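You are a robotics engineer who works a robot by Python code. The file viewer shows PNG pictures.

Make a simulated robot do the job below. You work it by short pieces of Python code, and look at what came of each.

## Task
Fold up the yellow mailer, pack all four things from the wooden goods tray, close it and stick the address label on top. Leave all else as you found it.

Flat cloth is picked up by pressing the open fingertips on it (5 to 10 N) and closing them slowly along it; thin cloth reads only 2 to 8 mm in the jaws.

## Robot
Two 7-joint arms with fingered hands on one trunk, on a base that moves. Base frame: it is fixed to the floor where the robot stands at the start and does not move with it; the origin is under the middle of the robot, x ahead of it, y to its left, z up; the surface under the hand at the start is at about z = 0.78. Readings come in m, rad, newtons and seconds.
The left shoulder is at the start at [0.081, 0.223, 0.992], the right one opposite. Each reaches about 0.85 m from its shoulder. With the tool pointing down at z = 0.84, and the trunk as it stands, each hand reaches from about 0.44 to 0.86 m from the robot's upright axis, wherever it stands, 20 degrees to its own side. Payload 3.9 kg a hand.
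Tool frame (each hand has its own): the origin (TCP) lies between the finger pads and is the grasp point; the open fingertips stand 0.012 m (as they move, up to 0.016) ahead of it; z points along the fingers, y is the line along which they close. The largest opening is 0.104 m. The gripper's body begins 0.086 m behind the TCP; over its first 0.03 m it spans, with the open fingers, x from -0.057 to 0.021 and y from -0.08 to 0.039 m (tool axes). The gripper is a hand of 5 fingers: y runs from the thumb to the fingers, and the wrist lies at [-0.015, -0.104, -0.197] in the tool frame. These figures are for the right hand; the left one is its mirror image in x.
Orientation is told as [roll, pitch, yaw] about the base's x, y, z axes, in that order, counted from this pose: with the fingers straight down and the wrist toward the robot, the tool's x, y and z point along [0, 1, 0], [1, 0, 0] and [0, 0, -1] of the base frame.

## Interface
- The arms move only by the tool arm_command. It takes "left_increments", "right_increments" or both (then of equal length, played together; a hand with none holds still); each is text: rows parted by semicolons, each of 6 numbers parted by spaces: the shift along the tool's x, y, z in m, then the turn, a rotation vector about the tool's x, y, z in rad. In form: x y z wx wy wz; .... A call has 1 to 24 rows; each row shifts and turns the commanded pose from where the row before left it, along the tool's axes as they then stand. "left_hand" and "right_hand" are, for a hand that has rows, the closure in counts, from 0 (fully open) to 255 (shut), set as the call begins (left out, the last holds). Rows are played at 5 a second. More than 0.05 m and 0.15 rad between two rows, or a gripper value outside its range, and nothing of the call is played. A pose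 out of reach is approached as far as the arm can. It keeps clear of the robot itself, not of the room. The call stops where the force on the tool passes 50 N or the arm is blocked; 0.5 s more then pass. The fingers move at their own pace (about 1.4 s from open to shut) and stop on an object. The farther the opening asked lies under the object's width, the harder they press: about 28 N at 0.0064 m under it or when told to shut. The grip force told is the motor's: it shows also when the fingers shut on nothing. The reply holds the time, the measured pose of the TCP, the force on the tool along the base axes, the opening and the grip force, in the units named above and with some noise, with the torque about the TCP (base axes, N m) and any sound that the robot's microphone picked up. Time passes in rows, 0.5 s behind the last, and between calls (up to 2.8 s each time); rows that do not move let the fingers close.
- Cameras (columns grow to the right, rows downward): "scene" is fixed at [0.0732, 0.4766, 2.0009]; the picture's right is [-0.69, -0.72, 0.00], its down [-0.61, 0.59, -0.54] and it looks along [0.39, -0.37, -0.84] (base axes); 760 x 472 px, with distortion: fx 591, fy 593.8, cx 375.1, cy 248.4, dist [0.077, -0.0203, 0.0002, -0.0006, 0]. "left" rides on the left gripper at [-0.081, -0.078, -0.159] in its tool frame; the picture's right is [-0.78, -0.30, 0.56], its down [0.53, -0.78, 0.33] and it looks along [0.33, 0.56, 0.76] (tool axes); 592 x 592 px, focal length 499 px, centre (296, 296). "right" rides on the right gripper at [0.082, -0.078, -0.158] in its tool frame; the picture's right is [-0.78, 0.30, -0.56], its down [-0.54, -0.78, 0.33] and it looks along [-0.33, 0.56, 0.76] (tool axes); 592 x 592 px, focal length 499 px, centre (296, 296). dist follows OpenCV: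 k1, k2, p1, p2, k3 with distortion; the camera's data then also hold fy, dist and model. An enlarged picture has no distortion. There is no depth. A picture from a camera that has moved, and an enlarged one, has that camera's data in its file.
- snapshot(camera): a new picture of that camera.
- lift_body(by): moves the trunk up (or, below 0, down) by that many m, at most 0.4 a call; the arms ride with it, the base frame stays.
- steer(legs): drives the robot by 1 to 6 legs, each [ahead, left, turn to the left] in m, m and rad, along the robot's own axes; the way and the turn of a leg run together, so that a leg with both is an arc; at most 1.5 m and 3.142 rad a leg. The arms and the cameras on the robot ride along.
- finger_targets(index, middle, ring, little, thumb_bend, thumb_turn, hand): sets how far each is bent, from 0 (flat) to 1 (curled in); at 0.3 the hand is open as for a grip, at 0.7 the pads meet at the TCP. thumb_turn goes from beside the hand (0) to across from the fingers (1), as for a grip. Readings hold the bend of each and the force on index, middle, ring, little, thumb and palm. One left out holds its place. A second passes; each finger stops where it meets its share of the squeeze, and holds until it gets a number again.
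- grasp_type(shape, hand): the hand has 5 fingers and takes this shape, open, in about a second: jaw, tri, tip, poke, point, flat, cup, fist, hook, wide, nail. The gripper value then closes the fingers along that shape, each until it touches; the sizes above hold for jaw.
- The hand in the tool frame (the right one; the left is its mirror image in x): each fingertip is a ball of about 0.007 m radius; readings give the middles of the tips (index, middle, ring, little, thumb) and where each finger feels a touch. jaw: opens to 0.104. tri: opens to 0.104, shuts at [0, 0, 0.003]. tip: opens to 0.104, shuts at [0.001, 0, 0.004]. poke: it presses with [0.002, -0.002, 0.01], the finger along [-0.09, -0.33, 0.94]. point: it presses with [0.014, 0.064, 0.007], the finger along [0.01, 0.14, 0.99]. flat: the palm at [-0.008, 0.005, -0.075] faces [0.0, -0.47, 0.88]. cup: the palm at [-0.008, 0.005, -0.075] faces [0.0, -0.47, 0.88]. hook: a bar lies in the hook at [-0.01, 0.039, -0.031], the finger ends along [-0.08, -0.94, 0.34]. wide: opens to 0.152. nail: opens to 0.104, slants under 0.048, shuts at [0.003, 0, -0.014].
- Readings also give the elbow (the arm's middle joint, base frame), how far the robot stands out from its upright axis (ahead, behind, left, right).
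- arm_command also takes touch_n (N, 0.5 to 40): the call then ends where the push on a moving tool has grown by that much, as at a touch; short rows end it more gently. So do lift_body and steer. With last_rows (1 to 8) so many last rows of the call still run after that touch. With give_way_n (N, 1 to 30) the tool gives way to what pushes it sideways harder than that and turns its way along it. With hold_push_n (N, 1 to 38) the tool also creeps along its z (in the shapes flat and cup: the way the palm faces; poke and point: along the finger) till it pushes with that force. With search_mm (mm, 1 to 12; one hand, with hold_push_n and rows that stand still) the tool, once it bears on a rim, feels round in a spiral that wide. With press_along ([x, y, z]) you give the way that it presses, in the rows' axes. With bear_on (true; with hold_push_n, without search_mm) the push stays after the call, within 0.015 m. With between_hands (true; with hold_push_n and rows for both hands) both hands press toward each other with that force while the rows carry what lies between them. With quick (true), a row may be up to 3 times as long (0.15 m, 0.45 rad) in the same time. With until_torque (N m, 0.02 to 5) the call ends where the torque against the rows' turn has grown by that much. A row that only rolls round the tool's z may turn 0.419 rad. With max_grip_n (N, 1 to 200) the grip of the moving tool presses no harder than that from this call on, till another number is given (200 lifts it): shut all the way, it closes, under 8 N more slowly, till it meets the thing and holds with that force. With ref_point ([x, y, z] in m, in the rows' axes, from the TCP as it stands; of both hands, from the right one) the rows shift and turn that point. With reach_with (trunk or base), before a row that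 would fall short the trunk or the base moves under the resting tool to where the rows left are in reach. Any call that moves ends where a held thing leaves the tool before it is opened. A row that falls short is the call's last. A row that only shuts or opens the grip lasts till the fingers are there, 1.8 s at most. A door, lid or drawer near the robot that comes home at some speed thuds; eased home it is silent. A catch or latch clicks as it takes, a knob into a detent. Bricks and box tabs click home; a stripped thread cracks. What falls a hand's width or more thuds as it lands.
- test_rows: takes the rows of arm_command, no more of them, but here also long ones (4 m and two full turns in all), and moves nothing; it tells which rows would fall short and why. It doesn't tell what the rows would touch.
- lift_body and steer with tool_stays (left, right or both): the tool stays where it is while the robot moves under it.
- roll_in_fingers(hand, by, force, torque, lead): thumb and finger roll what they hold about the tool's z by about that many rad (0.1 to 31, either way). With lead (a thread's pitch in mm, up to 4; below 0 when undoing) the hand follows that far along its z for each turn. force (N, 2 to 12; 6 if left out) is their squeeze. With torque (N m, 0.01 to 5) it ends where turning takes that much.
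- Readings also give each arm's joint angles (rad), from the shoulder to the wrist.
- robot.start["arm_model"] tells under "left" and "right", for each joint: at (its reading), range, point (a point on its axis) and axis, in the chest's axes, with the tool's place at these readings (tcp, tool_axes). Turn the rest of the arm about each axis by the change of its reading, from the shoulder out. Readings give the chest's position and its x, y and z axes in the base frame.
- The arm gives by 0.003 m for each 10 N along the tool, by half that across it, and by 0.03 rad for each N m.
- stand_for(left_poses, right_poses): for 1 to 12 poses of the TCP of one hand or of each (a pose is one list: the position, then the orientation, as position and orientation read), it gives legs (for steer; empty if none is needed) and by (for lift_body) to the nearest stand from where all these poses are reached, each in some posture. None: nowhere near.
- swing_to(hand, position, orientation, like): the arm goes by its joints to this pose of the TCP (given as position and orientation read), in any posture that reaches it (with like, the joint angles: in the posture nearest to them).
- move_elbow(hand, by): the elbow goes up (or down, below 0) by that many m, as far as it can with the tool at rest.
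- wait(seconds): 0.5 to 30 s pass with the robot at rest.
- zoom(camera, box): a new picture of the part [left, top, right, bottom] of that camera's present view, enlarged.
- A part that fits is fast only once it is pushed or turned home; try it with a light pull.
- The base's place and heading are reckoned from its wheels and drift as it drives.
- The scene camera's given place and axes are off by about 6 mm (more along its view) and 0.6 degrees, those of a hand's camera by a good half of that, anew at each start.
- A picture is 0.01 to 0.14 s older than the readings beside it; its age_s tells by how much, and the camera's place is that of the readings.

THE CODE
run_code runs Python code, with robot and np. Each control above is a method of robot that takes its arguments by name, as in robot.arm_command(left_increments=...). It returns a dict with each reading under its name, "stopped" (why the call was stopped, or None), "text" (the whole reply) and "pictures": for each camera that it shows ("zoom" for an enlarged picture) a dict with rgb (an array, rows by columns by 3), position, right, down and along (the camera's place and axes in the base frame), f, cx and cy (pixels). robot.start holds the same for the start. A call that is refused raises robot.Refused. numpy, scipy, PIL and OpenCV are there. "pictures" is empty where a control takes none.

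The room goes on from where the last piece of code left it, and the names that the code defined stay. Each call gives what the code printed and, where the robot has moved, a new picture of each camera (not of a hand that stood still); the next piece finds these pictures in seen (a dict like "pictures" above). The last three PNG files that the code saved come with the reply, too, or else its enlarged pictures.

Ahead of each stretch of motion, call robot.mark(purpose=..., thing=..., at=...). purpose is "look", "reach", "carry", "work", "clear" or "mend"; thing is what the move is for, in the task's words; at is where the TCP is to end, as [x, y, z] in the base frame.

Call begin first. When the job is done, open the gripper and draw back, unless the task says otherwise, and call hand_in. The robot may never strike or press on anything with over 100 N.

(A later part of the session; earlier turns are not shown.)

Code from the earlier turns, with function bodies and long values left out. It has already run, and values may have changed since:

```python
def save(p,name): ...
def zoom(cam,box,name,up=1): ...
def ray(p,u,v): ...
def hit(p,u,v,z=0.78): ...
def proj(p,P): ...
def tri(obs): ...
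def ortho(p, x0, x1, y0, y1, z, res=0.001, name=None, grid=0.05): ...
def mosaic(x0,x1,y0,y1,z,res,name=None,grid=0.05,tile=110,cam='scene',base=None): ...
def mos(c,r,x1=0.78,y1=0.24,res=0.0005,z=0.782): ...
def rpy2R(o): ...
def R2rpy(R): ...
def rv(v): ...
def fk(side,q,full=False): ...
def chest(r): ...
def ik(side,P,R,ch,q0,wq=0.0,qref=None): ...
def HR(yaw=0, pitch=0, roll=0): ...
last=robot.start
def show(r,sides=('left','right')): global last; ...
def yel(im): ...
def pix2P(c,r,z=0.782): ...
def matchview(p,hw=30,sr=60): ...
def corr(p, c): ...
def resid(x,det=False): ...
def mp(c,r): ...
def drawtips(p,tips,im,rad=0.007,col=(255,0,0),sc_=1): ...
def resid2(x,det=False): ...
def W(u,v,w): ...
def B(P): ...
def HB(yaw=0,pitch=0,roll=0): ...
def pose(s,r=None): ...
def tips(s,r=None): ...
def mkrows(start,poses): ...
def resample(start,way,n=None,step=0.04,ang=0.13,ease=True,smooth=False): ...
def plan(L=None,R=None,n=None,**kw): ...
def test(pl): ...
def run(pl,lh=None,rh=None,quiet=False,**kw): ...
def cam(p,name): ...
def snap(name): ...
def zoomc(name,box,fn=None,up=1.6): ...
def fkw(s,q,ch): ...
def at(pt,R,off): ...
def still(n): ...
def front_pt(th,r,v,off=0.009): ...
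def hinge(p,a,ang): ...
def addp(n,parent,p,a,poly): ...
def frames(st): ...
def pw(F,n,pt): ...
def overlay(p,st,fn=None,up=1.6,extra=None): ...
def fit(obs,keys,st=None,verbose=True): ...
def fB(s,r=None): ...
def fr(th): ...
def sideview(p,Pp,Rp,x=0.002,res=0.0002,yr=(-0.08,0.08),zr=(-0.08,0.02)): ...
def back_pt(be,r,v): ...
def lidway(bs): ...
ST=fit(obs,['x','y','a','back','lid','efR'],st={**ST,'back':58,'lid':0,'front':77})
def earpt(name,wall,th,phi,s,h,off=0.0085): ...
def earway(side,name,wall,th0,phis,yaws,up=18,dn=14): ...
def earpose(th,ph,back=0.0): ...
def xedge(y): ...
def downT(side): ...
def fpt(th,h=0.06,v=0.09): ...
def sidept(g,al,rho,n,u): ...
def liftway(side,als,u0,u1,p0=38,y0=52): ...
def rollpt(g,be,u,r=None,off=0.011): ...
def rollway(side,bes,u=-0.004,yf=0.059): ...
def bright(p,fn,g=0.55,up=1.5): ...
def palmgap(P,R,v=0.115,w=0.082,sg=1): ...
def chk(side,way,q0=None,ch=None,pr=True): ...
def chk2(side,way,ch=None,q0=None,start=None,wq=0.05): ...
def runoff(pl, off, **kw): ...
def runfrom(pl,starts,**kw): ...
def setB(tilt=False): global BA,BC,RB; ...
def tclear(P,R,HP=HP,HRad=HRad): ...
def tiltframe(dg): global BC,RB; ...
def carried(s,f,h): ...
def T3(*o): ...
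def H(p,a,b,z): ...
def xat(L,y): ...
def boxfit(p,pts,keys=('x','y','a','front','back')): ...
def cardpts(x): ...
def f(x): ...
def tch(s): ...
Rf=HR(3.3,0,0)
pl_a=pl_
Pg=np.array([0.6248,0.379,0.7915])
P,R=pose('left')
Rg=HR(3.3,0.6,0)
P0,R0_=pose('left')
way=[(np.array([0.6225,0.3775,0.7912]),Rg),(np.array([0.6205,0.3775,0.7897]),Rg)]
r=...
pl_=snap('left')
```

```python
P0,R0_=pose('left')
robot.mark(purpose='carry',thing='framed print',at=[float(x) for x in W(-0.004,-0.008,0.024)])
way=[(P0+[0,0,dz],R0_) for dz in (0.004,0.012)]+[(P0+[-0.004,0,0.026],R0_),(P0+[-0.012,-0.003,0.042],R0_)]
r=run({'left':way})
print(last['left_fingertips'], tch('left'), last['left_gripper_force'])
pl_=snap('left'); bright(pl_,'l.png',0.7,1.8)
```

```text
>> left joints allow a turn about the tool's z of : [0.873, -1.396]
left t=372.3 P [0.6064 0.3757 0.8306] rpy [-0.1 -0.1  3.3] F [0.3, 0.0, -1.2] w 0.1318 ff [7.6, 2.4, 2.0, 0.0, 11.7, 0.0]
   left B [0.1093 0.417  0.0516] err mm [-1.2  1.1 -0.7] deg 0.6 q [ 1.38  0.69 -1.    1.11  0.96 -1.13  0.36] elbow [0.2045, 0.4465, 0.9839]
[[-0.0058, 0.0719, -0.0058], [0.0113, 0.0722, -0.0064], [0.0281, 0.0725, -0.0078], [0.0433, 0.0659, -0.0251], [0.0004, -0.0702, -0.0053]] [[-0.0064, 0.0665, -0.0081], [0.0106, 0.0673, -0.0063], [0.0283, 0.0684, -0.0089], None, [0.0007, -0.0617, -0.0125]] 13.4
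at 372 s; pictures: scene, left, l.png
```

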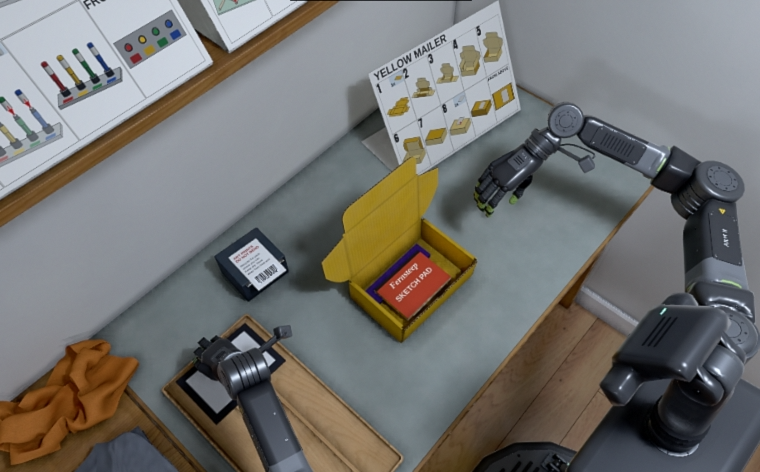

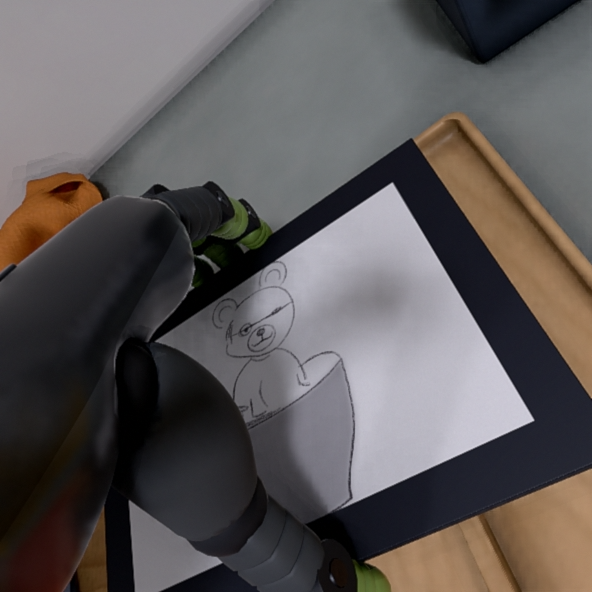

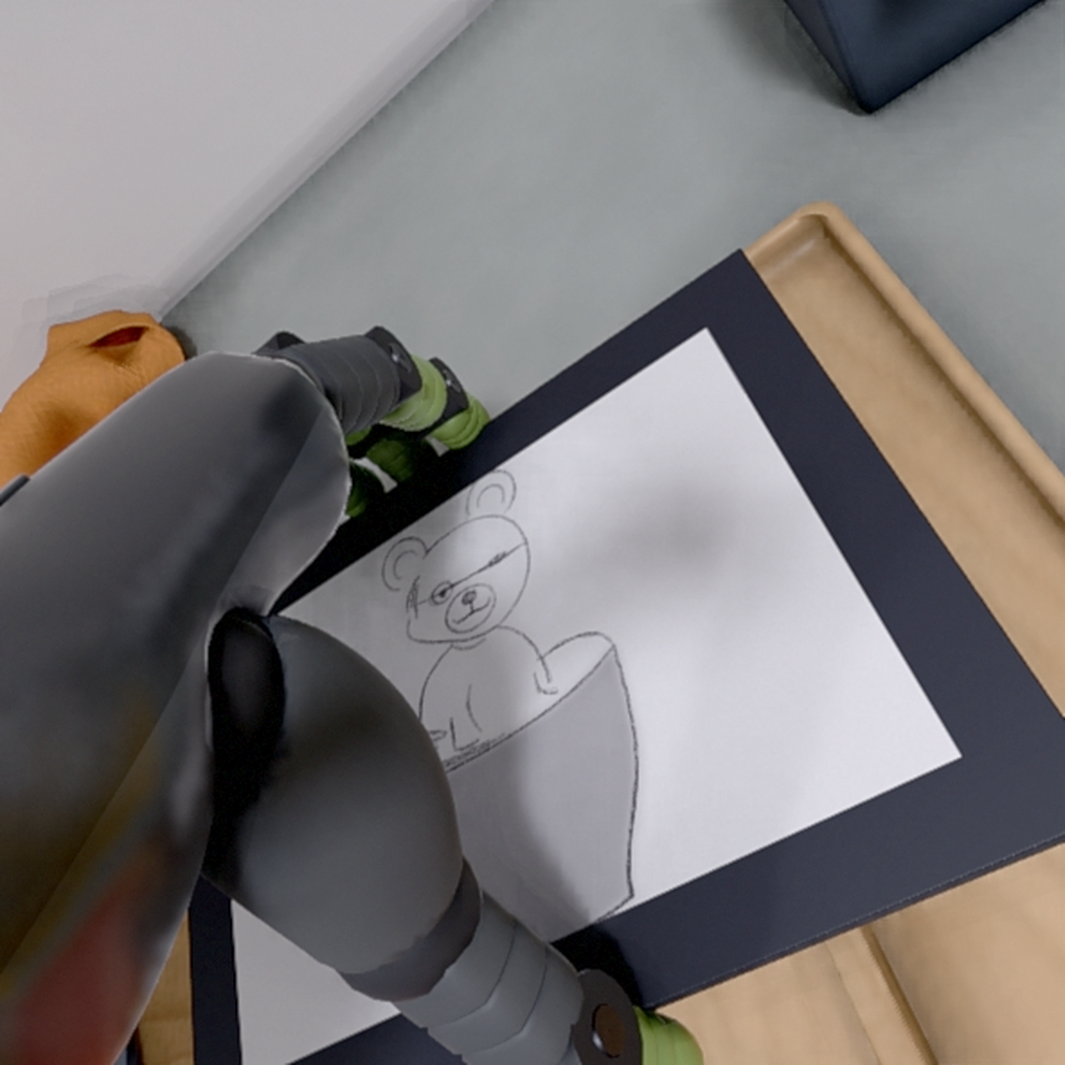

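```python
pr=snap('right'); bright(pr,'r.png',0.7,1.8)
overlay(pr,ST,'o.png',1.8)
P,R=pose('left')
for nm,(a,b) in {'FR':(741,249),'near1':(1064,833),'near2':(660,1003),'left1':(190,900),'left2':(194,1060)}.items():
    print(nm,((H(pl_,a,b,P[2]+0.0105)-P)@R).round(4))
```

```text
FR [-0.0844  0.0597 -0.0103]
near1 [-0.0754 -0.0621 -0.0104]
near2 [-0.0092 -0.0616 -0.0105]
left1 [ 0.0992 -0.0025 -0.0107]
left2 [ 0.1021 -0.036  -0.0107]
at 372 s; pictures: r.png, o.png
```

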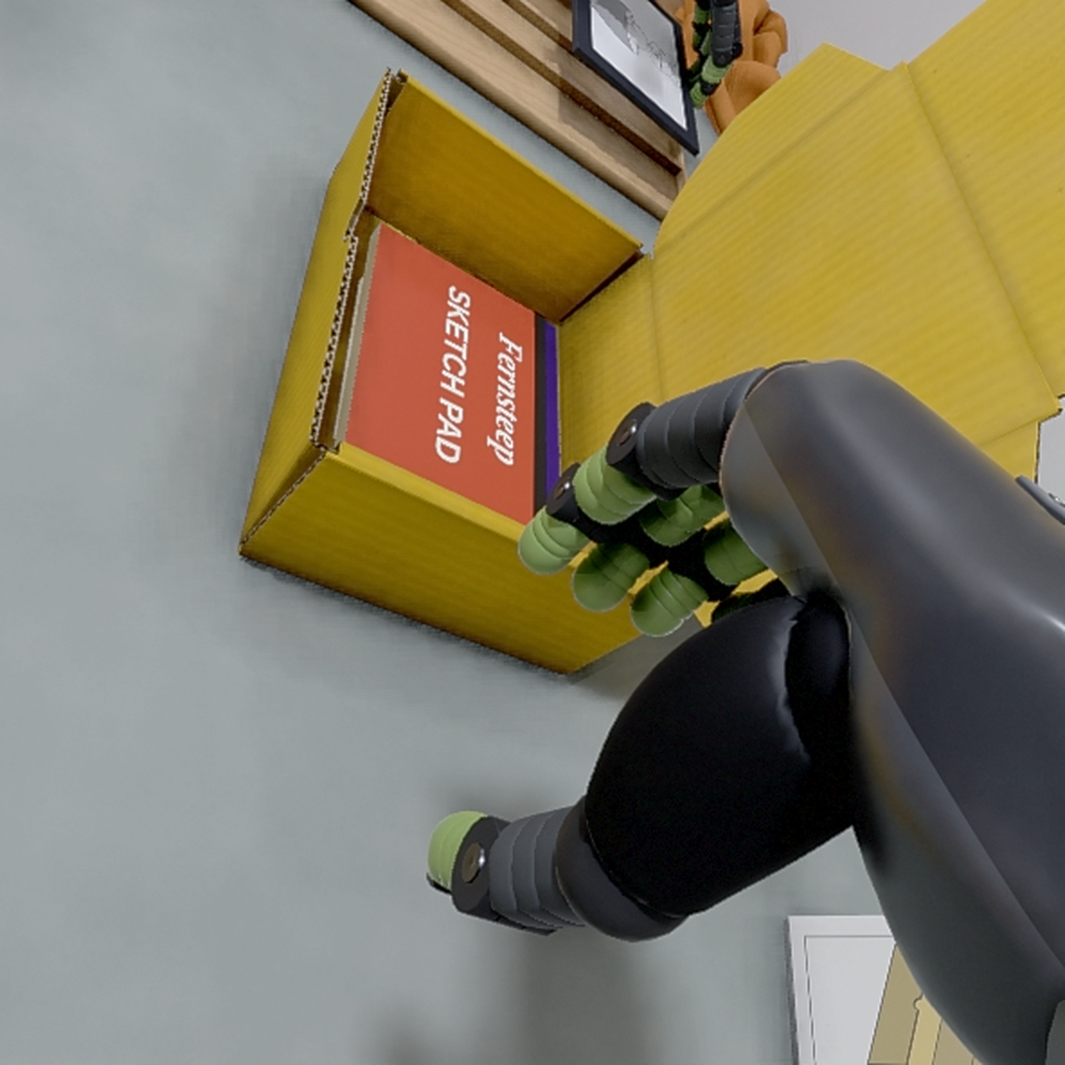

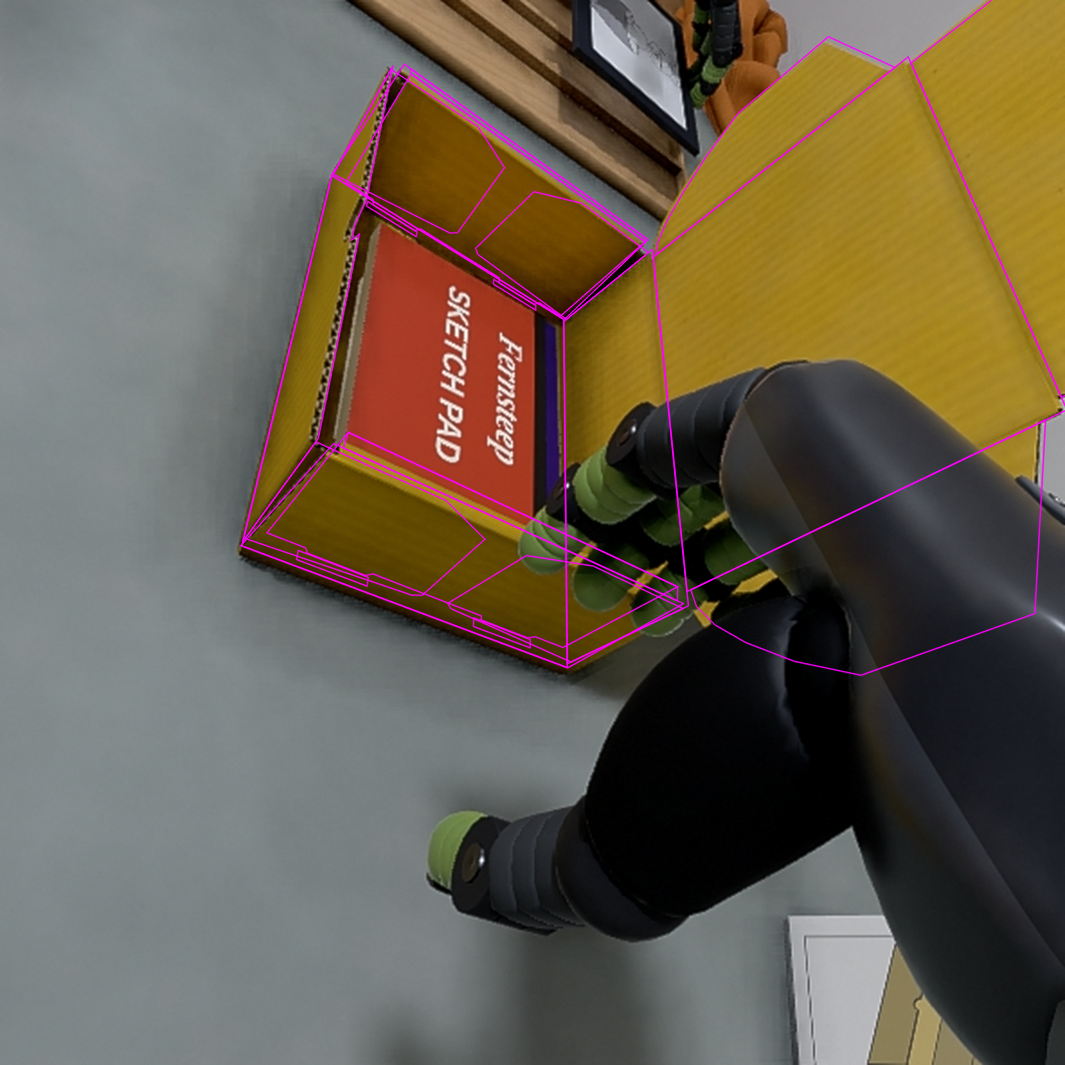

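```python
Rb=HB(0,0,0)
way=[(np.array([0.54,0.31,0.875]),HR(2.5,0,0)),(W(-0.025,0.22,0.112),HR(1.5,0,0)),(W(-0.018,0.06,0.112),Rb),(W(-0.004,-0.004,0.10),Rb),(W(-0.0025,-0.007,0.078),Rb)]
pl=plan(L=way,smooth=True,step=0.03)
print(np.array([B(p[0]) for p in pl['left']]).round(3))
r=run(pl)
print(last['left_fingertips'], tch('left'), last['left_gripper_force'])
pl_=snap('left'); bright(pl_,'l.png',0.6,1.8)
pr=snap('right'); bright(pr,'r.png',0.7,1.8)
```

```text
[[ 0.1    0.41   0.059]
 [ 0.083  0.396  0.072]
 [ 0.064  0.378  0.085]
 [ 0.047  0.359  0.094]
 [ 0.031  0.338  0.099]
 [ 0.014  0.314  0.104]
 [-0.002  0.289  0.107]
 [-0.015  0.262  0.11 ]
 [-0.024  0.235  0.112]
 [-0.025  0.208  0.112]
 [-0.025  0.18   0.112]
 [-0.024  0.151  0.112]
 [-0.023  0.122  0.112]
 [-0.021  0.093  0.112]
 [-0.018  0.065  0.112]
 [-0.014  0.033  0.11 ]
 [-0.006  0.003  0.105]
 [-0.003 -0.006  0.093]
 [-0.003 -0.007  0.078]]
  >> left joints allow a turn about the tool's z of : [1.92, -1.047]
left t=377.3 P [ 0.5005 -0.0486  0.8576] rpy [-0.2 -0.2  0.5] F [-0.5, -0.4, -0.3] w 0.1309 ff [6.7, 1.0, 3.4, 0.0, 10.9, 0.0]
   left B [-0.0025 -0.0058  0.0786] err mm [0.  1.2 0.6] deg 0.4 q [ 1.46  0.01 -1.24  1.37  0.63 -1.58  1.16] elbow [0.2818, 0.2367, 0.9856]
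[[-0.0058, 0.0719, -0.0058], [0.0113, 0.0722, -0.0064], [0.0287, 0.0723, -0.0074], [0.0433, 0.0659, -0.0251], [0.0004, -0.0702, -0.0053]] [[-0.0064, 0.0671, -0.0065], [0.0111, 0.0675, -0.0066], [0.0285, 0.0677, -0.0087], None, [0.0013, -0.0619, -0.0133]] 13.9
at 377 s; pictures: scene, left, l.png, r.png
```

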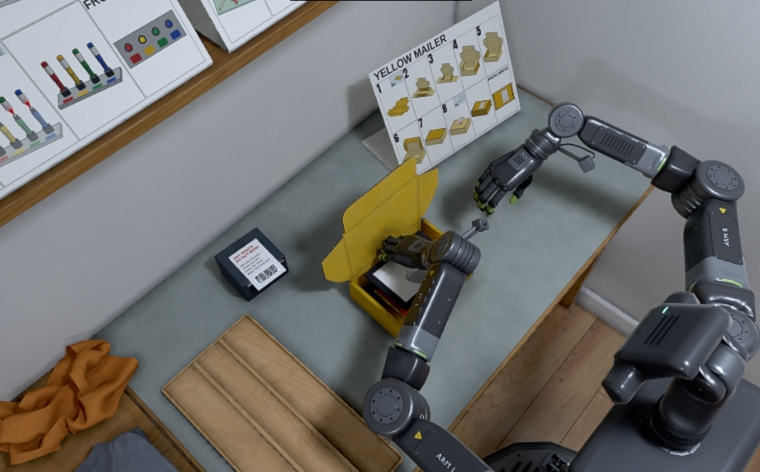

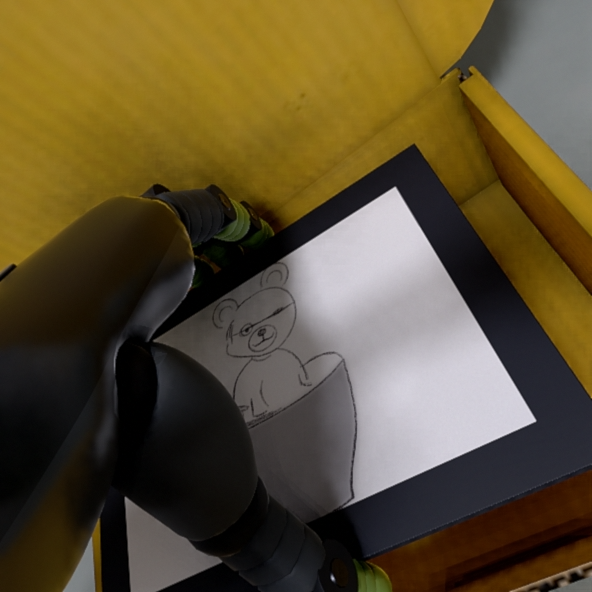

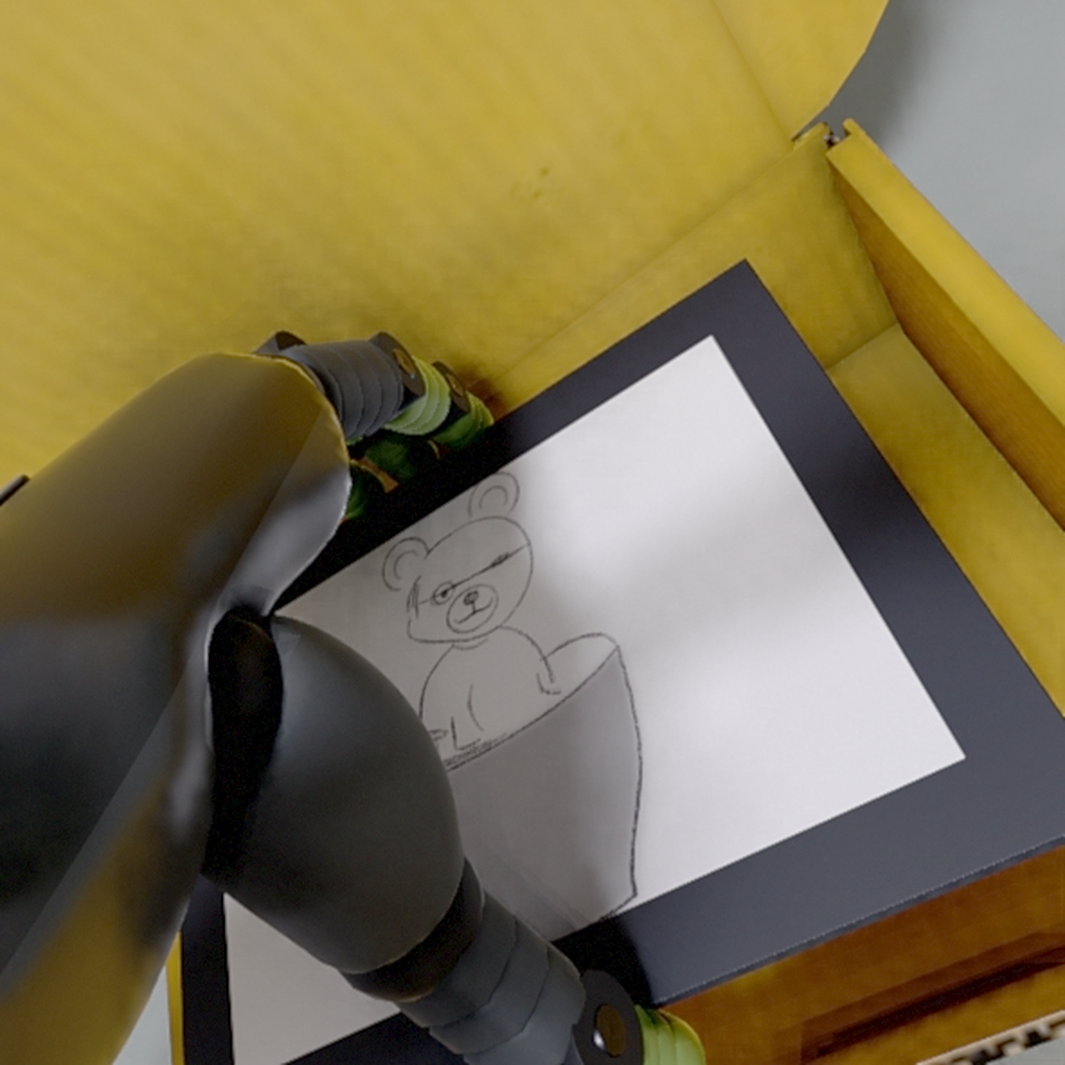

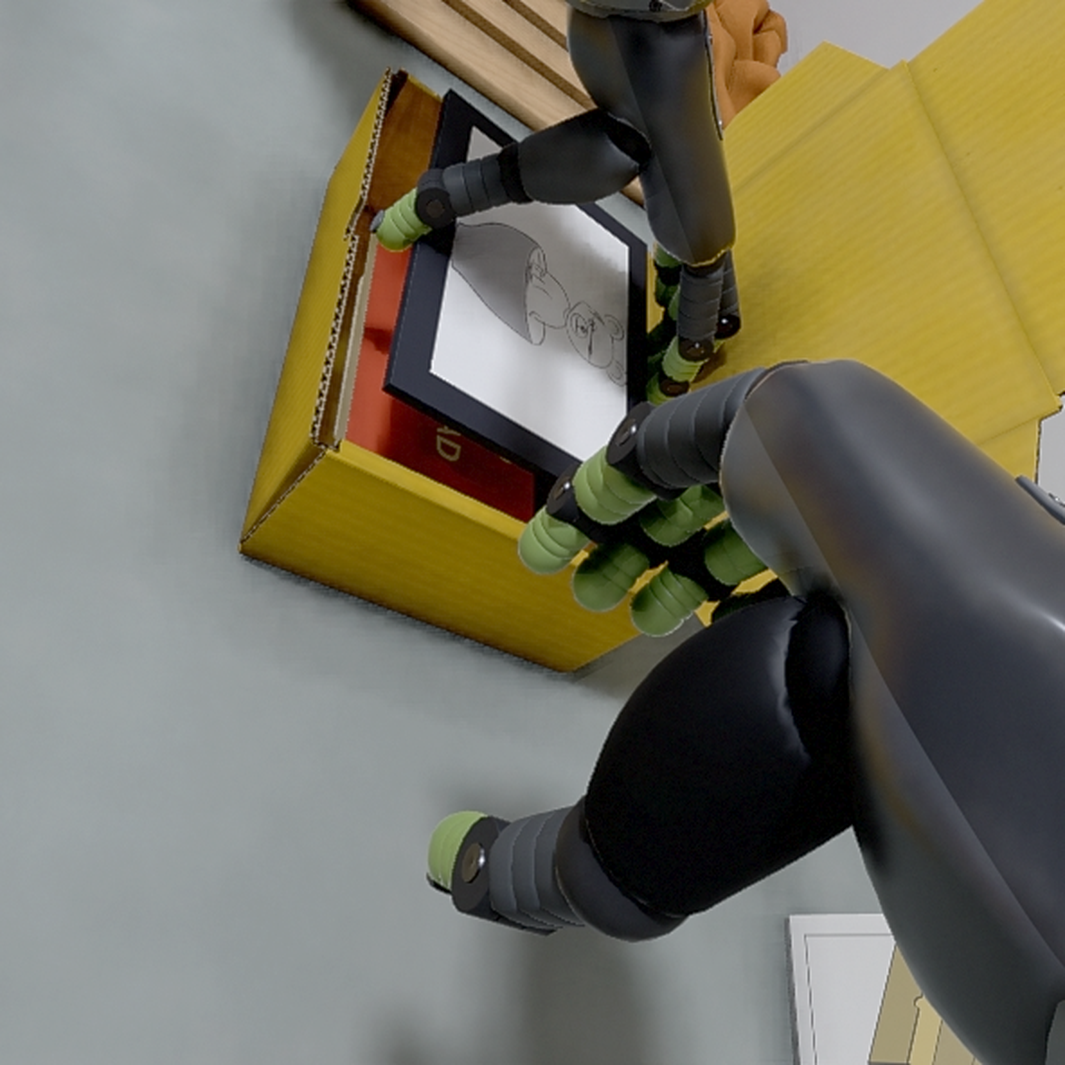

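```python
Rb=HB(0,0,-3)
way=[(W(-0.003,-0.007,w),HB(0,0,rr)) for w,rr in ((0.070,-1),(0.058,-2),(0.046,-3),(0.036,-3),(0.030,-3),(0.026,-3),(0.023,-3),(0.021,-3))]
r=run({'left':way},touch_n=3)
print(last['left_fingertips'], tch('left'), last['left_gripper_force'])
pl_=snap('left'); bright(pl_,'l.png',0.6,1.8)
pr=snap('right'); bright(pr,'r.png',0.7,1.8)
```

```text
STOPPED: stopped in row 5 (left hand): the force on the tool changed by as much as was asked; the commanded pose now lies on the row's line, as far along as the tool got
  >> left joints allow a turn about the tool's z of : [1.92, -1.047]
  >> stopped in row 5 (left hand) : the force on the tool changed by as much as was asked; the commanded pose now lies on the row's line, as far along as the tool got
left t=379.7 P [ 0.5016 -0.0508  0.8212] rpy [-2.8  0.1  0.9] F [1.4, -1.7, -0.7] w 0.1316 ff [6.4, 2.3, 4.8, 0.1, 13.8, 0.0]
   left B [-0.0014 -0.008   0.0422] err mm [ 1.6 -0.9 21.2] deg 0.2 q [ 1.39  0.03 -1.25  1.38  0.58 -1.51  1.2 ] elbow [0.2716, 0.2433, 0.9612]
[[-0.0058, 0.0719, -0.0058], [0.01, 0.0721, -0.0062], [0.0279, 0.0716, -0.0068], [0.0433, 0.0659, -0.0251], [-0.0011, -0.0696, -0.0051]] [[-0.006, 0.0663, -0.0065], [0.0102, 0.0675, -0.0069], [0.0273, 0.0667, -0.007], None, [0.0009, -0.0637, -0.0111]] 13.9
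at 380 s; pictures: scene, left, l.png, r.png
```

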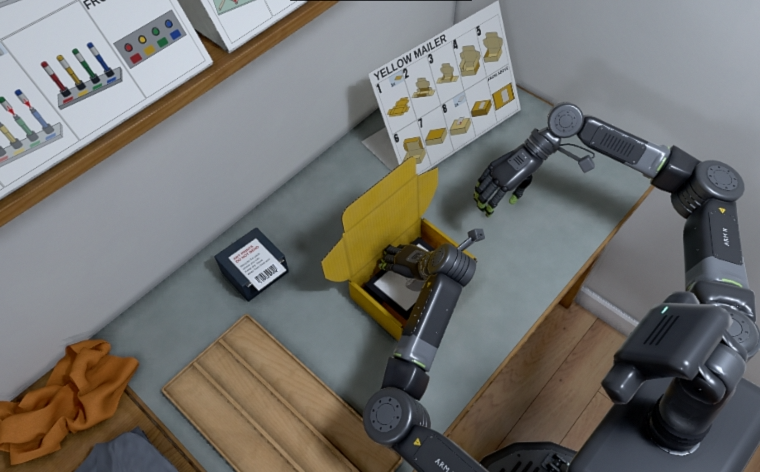

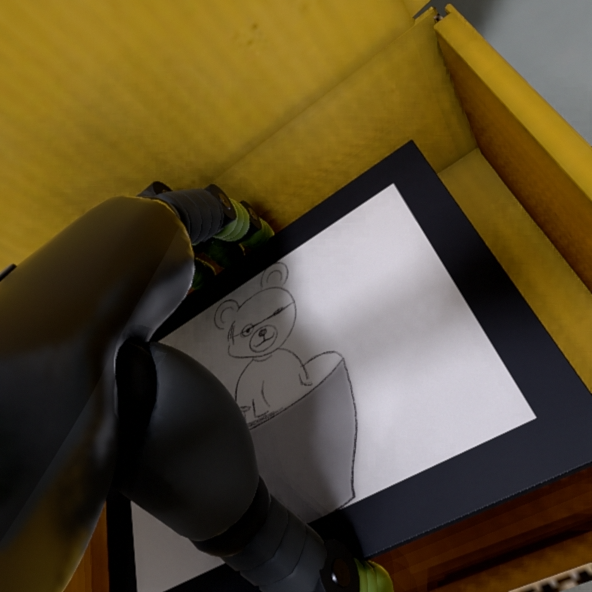

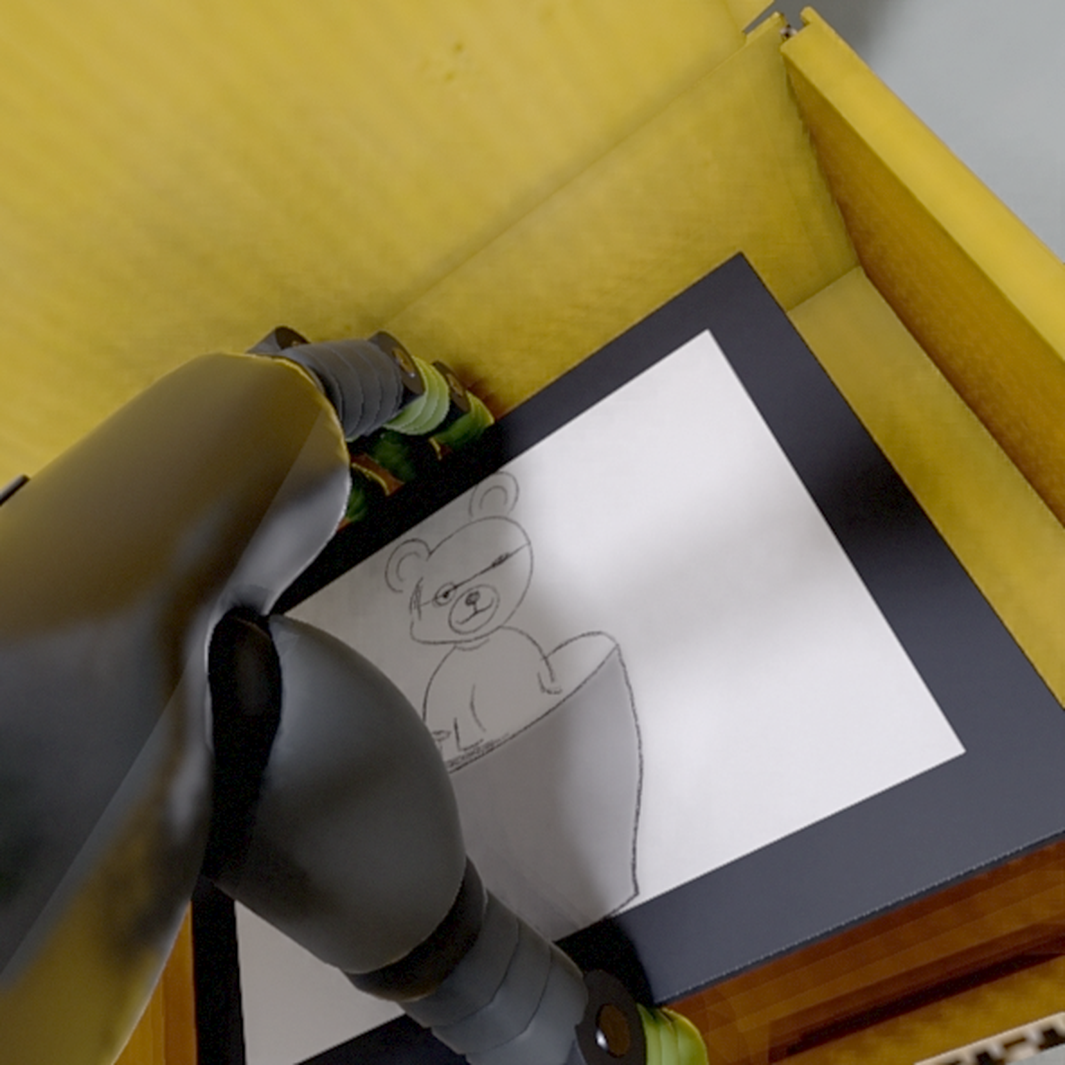

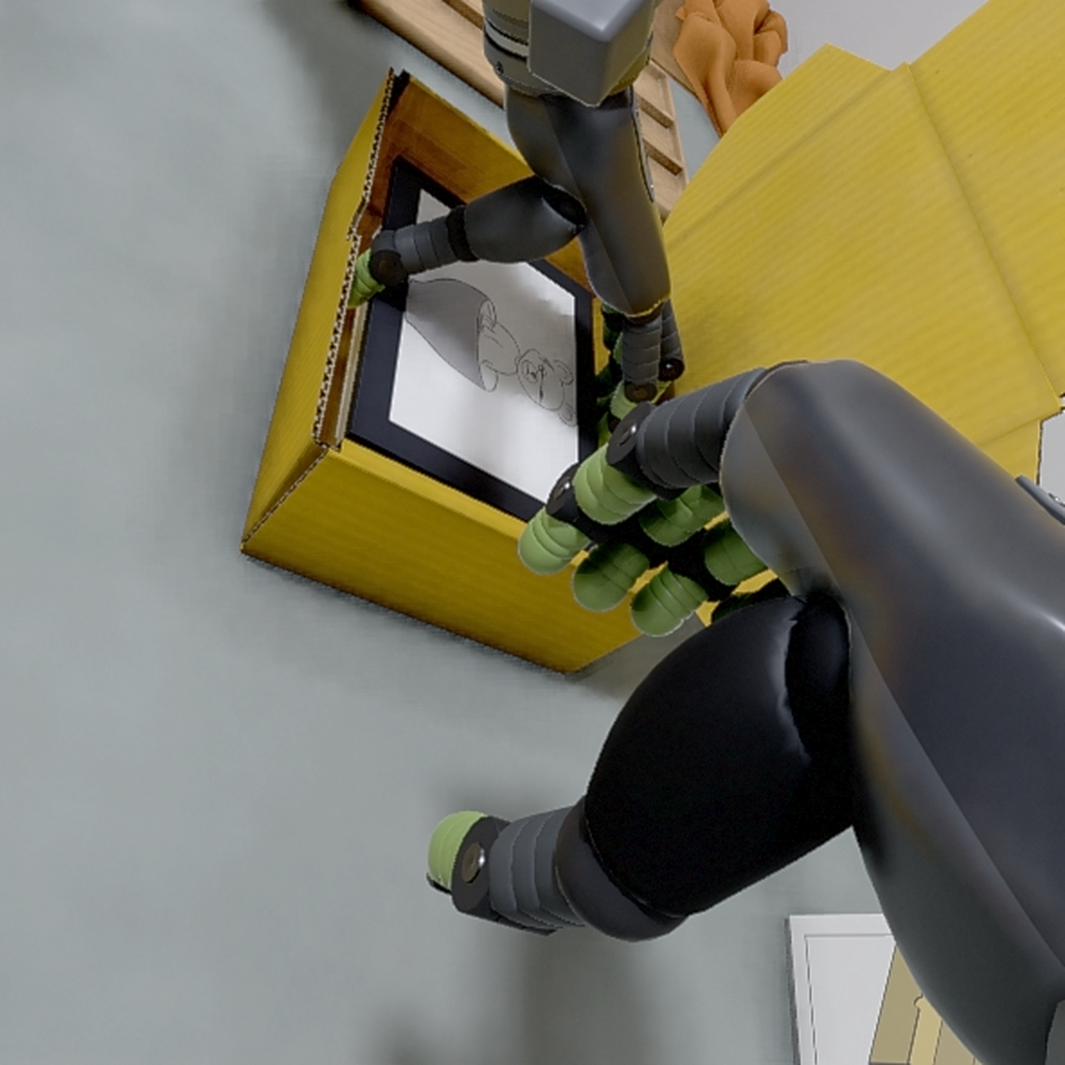

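```python
way=[(W(-0.0022,-0.0075,w),HB(0,0,-2.5)) for w in (0.037,0.032,0.028,0.025,0.0225)]
r=run({'left':way},touch_n=7)
print(last['left_fingertips'], tch('left'), last['left_gripper_force'])
pl_=snap('left'); bright(pl_,'l.png',0.6,1.8)
pr=snap('right'); bright(pr,'r.png',0.7,1.8)
```

```text
STOPPED: stopped in row 4 (left hand): the force on the tool changed by as much as was asked; the commanded pose now lies on the row's line, as far along as the tool got
  >> left joints allow a turn about the tool's z of : [1.92, -1.047]
  >> stopped in row 4 (left hand) : the force on the tool changed by as much as was asked; the commanded pose now lies on the row's line, as far along as the tool got
left t=381.1 P [ 0.4997 -0.049   0.8126] rpy [-2.8 -0.3  1. ] F [-0.5, -0.4, -2.5] w 0.1307 ff [6.6, 5.1, 5.2, 0.0, 17.3, 0.0]
   left B [-0.0033 -0.0061  0.0336] err mm [-1.1  1.3 11.1] deg 0.4 q [ 1.37  0.04 -1.26  1.38  0.56 -1.5   1.21] elbow [0.2724, 0.2482, 0.9552]
[[-0.0058, 0.0719, -0.0058], [0.0106, 0.0736, -0.0049], [0.0268, 0.0719, -0.0068], [0.0433, 0.0659, -0.0251], [0.0003, -0.0681, -0.0054]] [[-0.0058, 0.0684, -0.0062], [0.0108, 0.0685, -0.0062], [0.0266, 0.068, -0.0074], None, [-0.0001, -0.064, -0.0102]] 13.6
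at 381 s; pictures: scene, left, l.png, r.png
```

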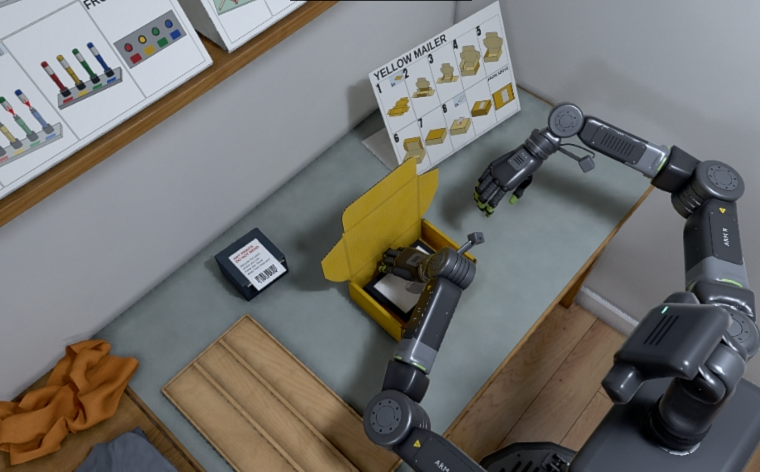

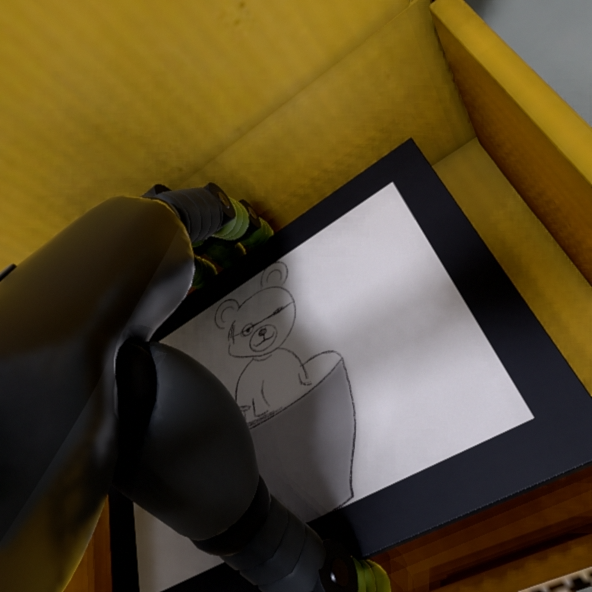

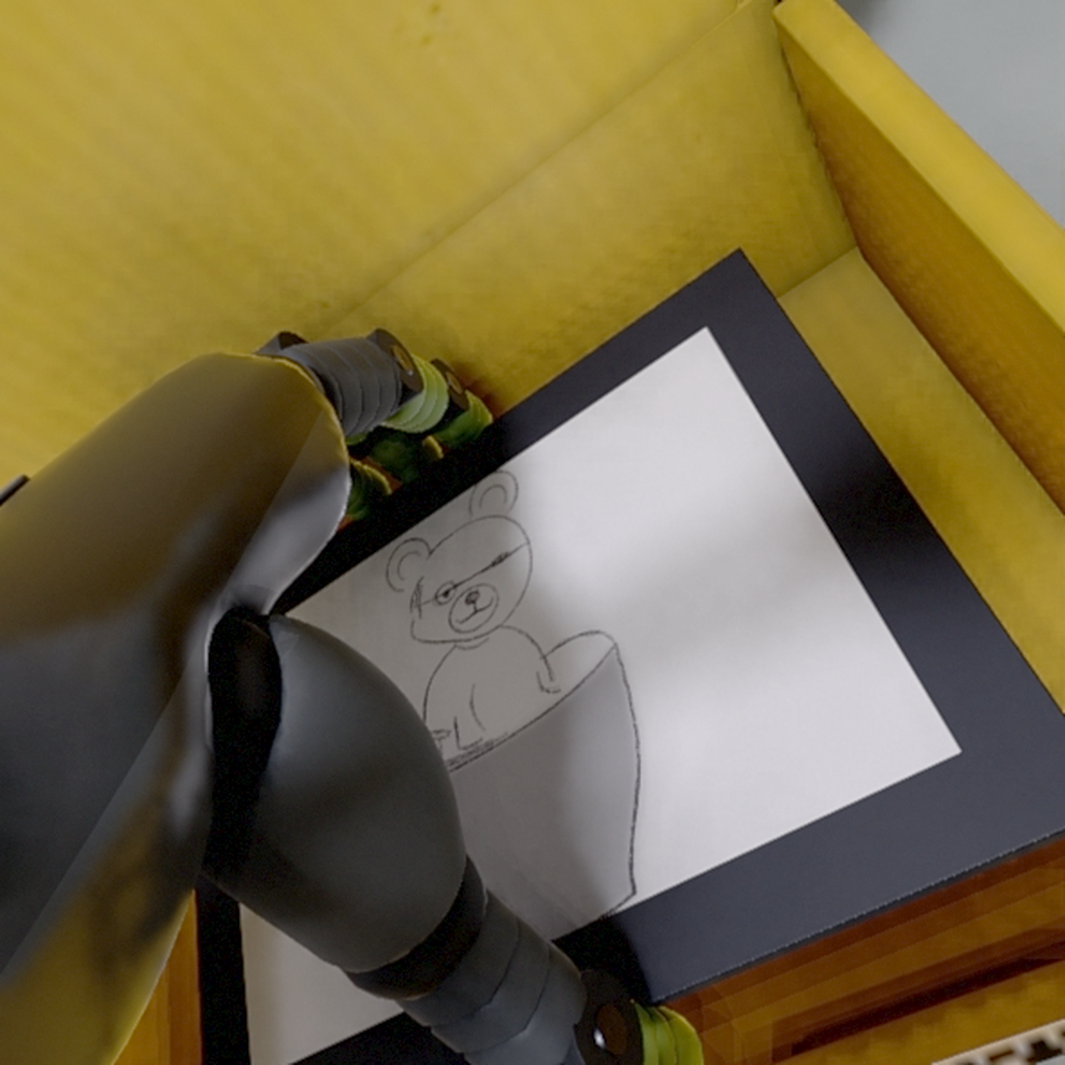

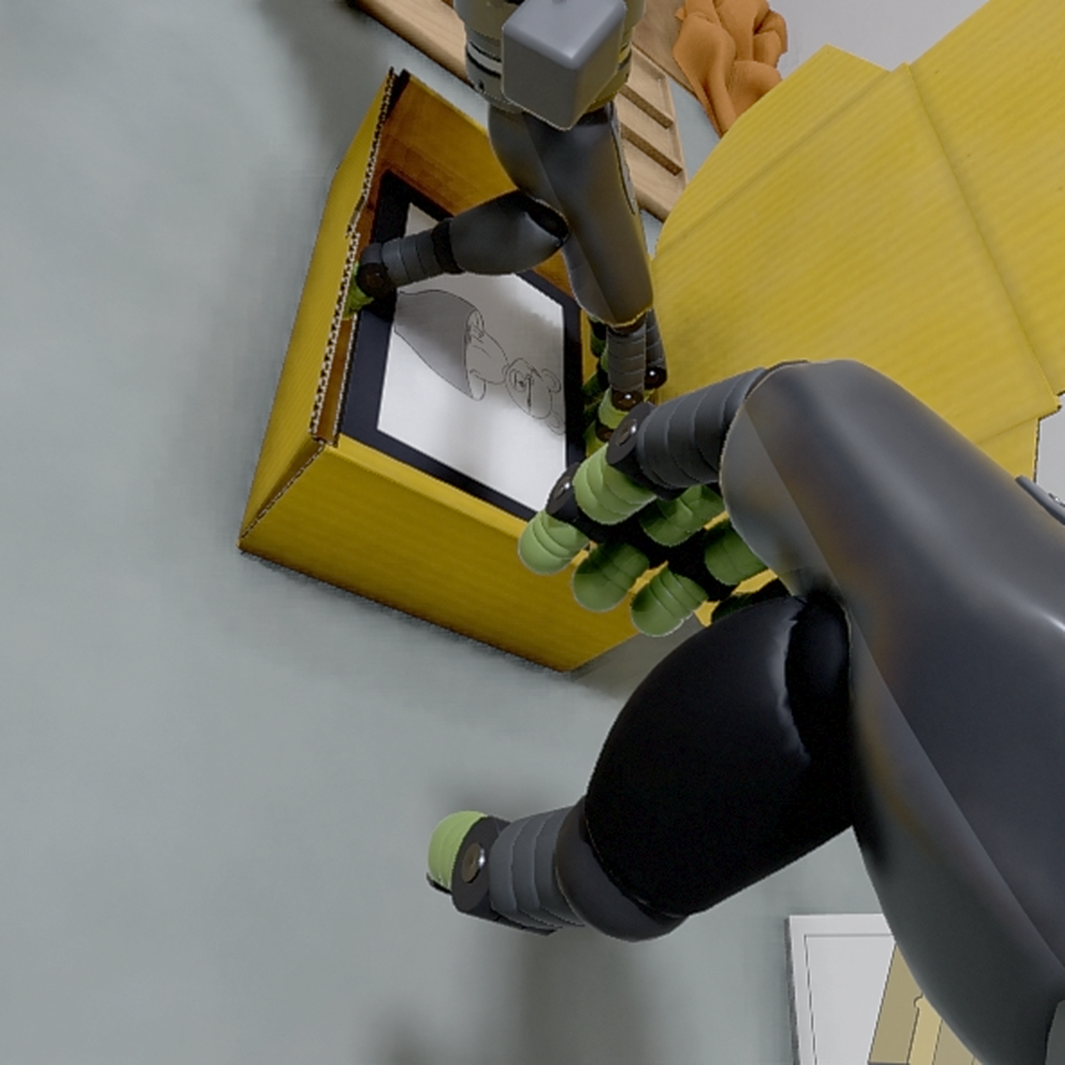

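```python
robot.mark(purpose='clear',thing='framed print',at=[float(x) for x in W(-0.01,-0.007,0.11)])
r=show(robot.arm_command(left_increments=still(2),left_hand=27),sides=['left'])
print(last['left_fingertips'], tch('left'), last['left_gripper_force'])
pl_=snap('left'); bright(pl_,'l.png',0.6,1.8)
pr=snap('right'); bright(pr,'r.png',0.7,1.8)
```

```text
>> left joints allow a turn about the tool's z of : [1.92, -1.047]
left t=382.7 P [ 0.4996 -0.0507  0.812 ] rpy [-2.9  0.   0.9] F [-0.7, 0.8, -3.4] w 0.1336 ff [0.1, 9.6, 0.5, 0.0, 10.1, 0.1]
[[-0.0056, 0.0754, -0.0075], [0.0111, 0.0744, -0.0069], [0.0269, 0.0755, -0.0096], [0.0431, 0.0649, -0.025], [0.002, -0.0692, -0.0066]] [None, [0.0101, 0.0872, -0.0224], [0.0266, 0.0683, -0.0083], None, [0.0, -0.0717, -0.0056]] 0.1
at 383 s; pictures: scene, left, l.png, r.png
```

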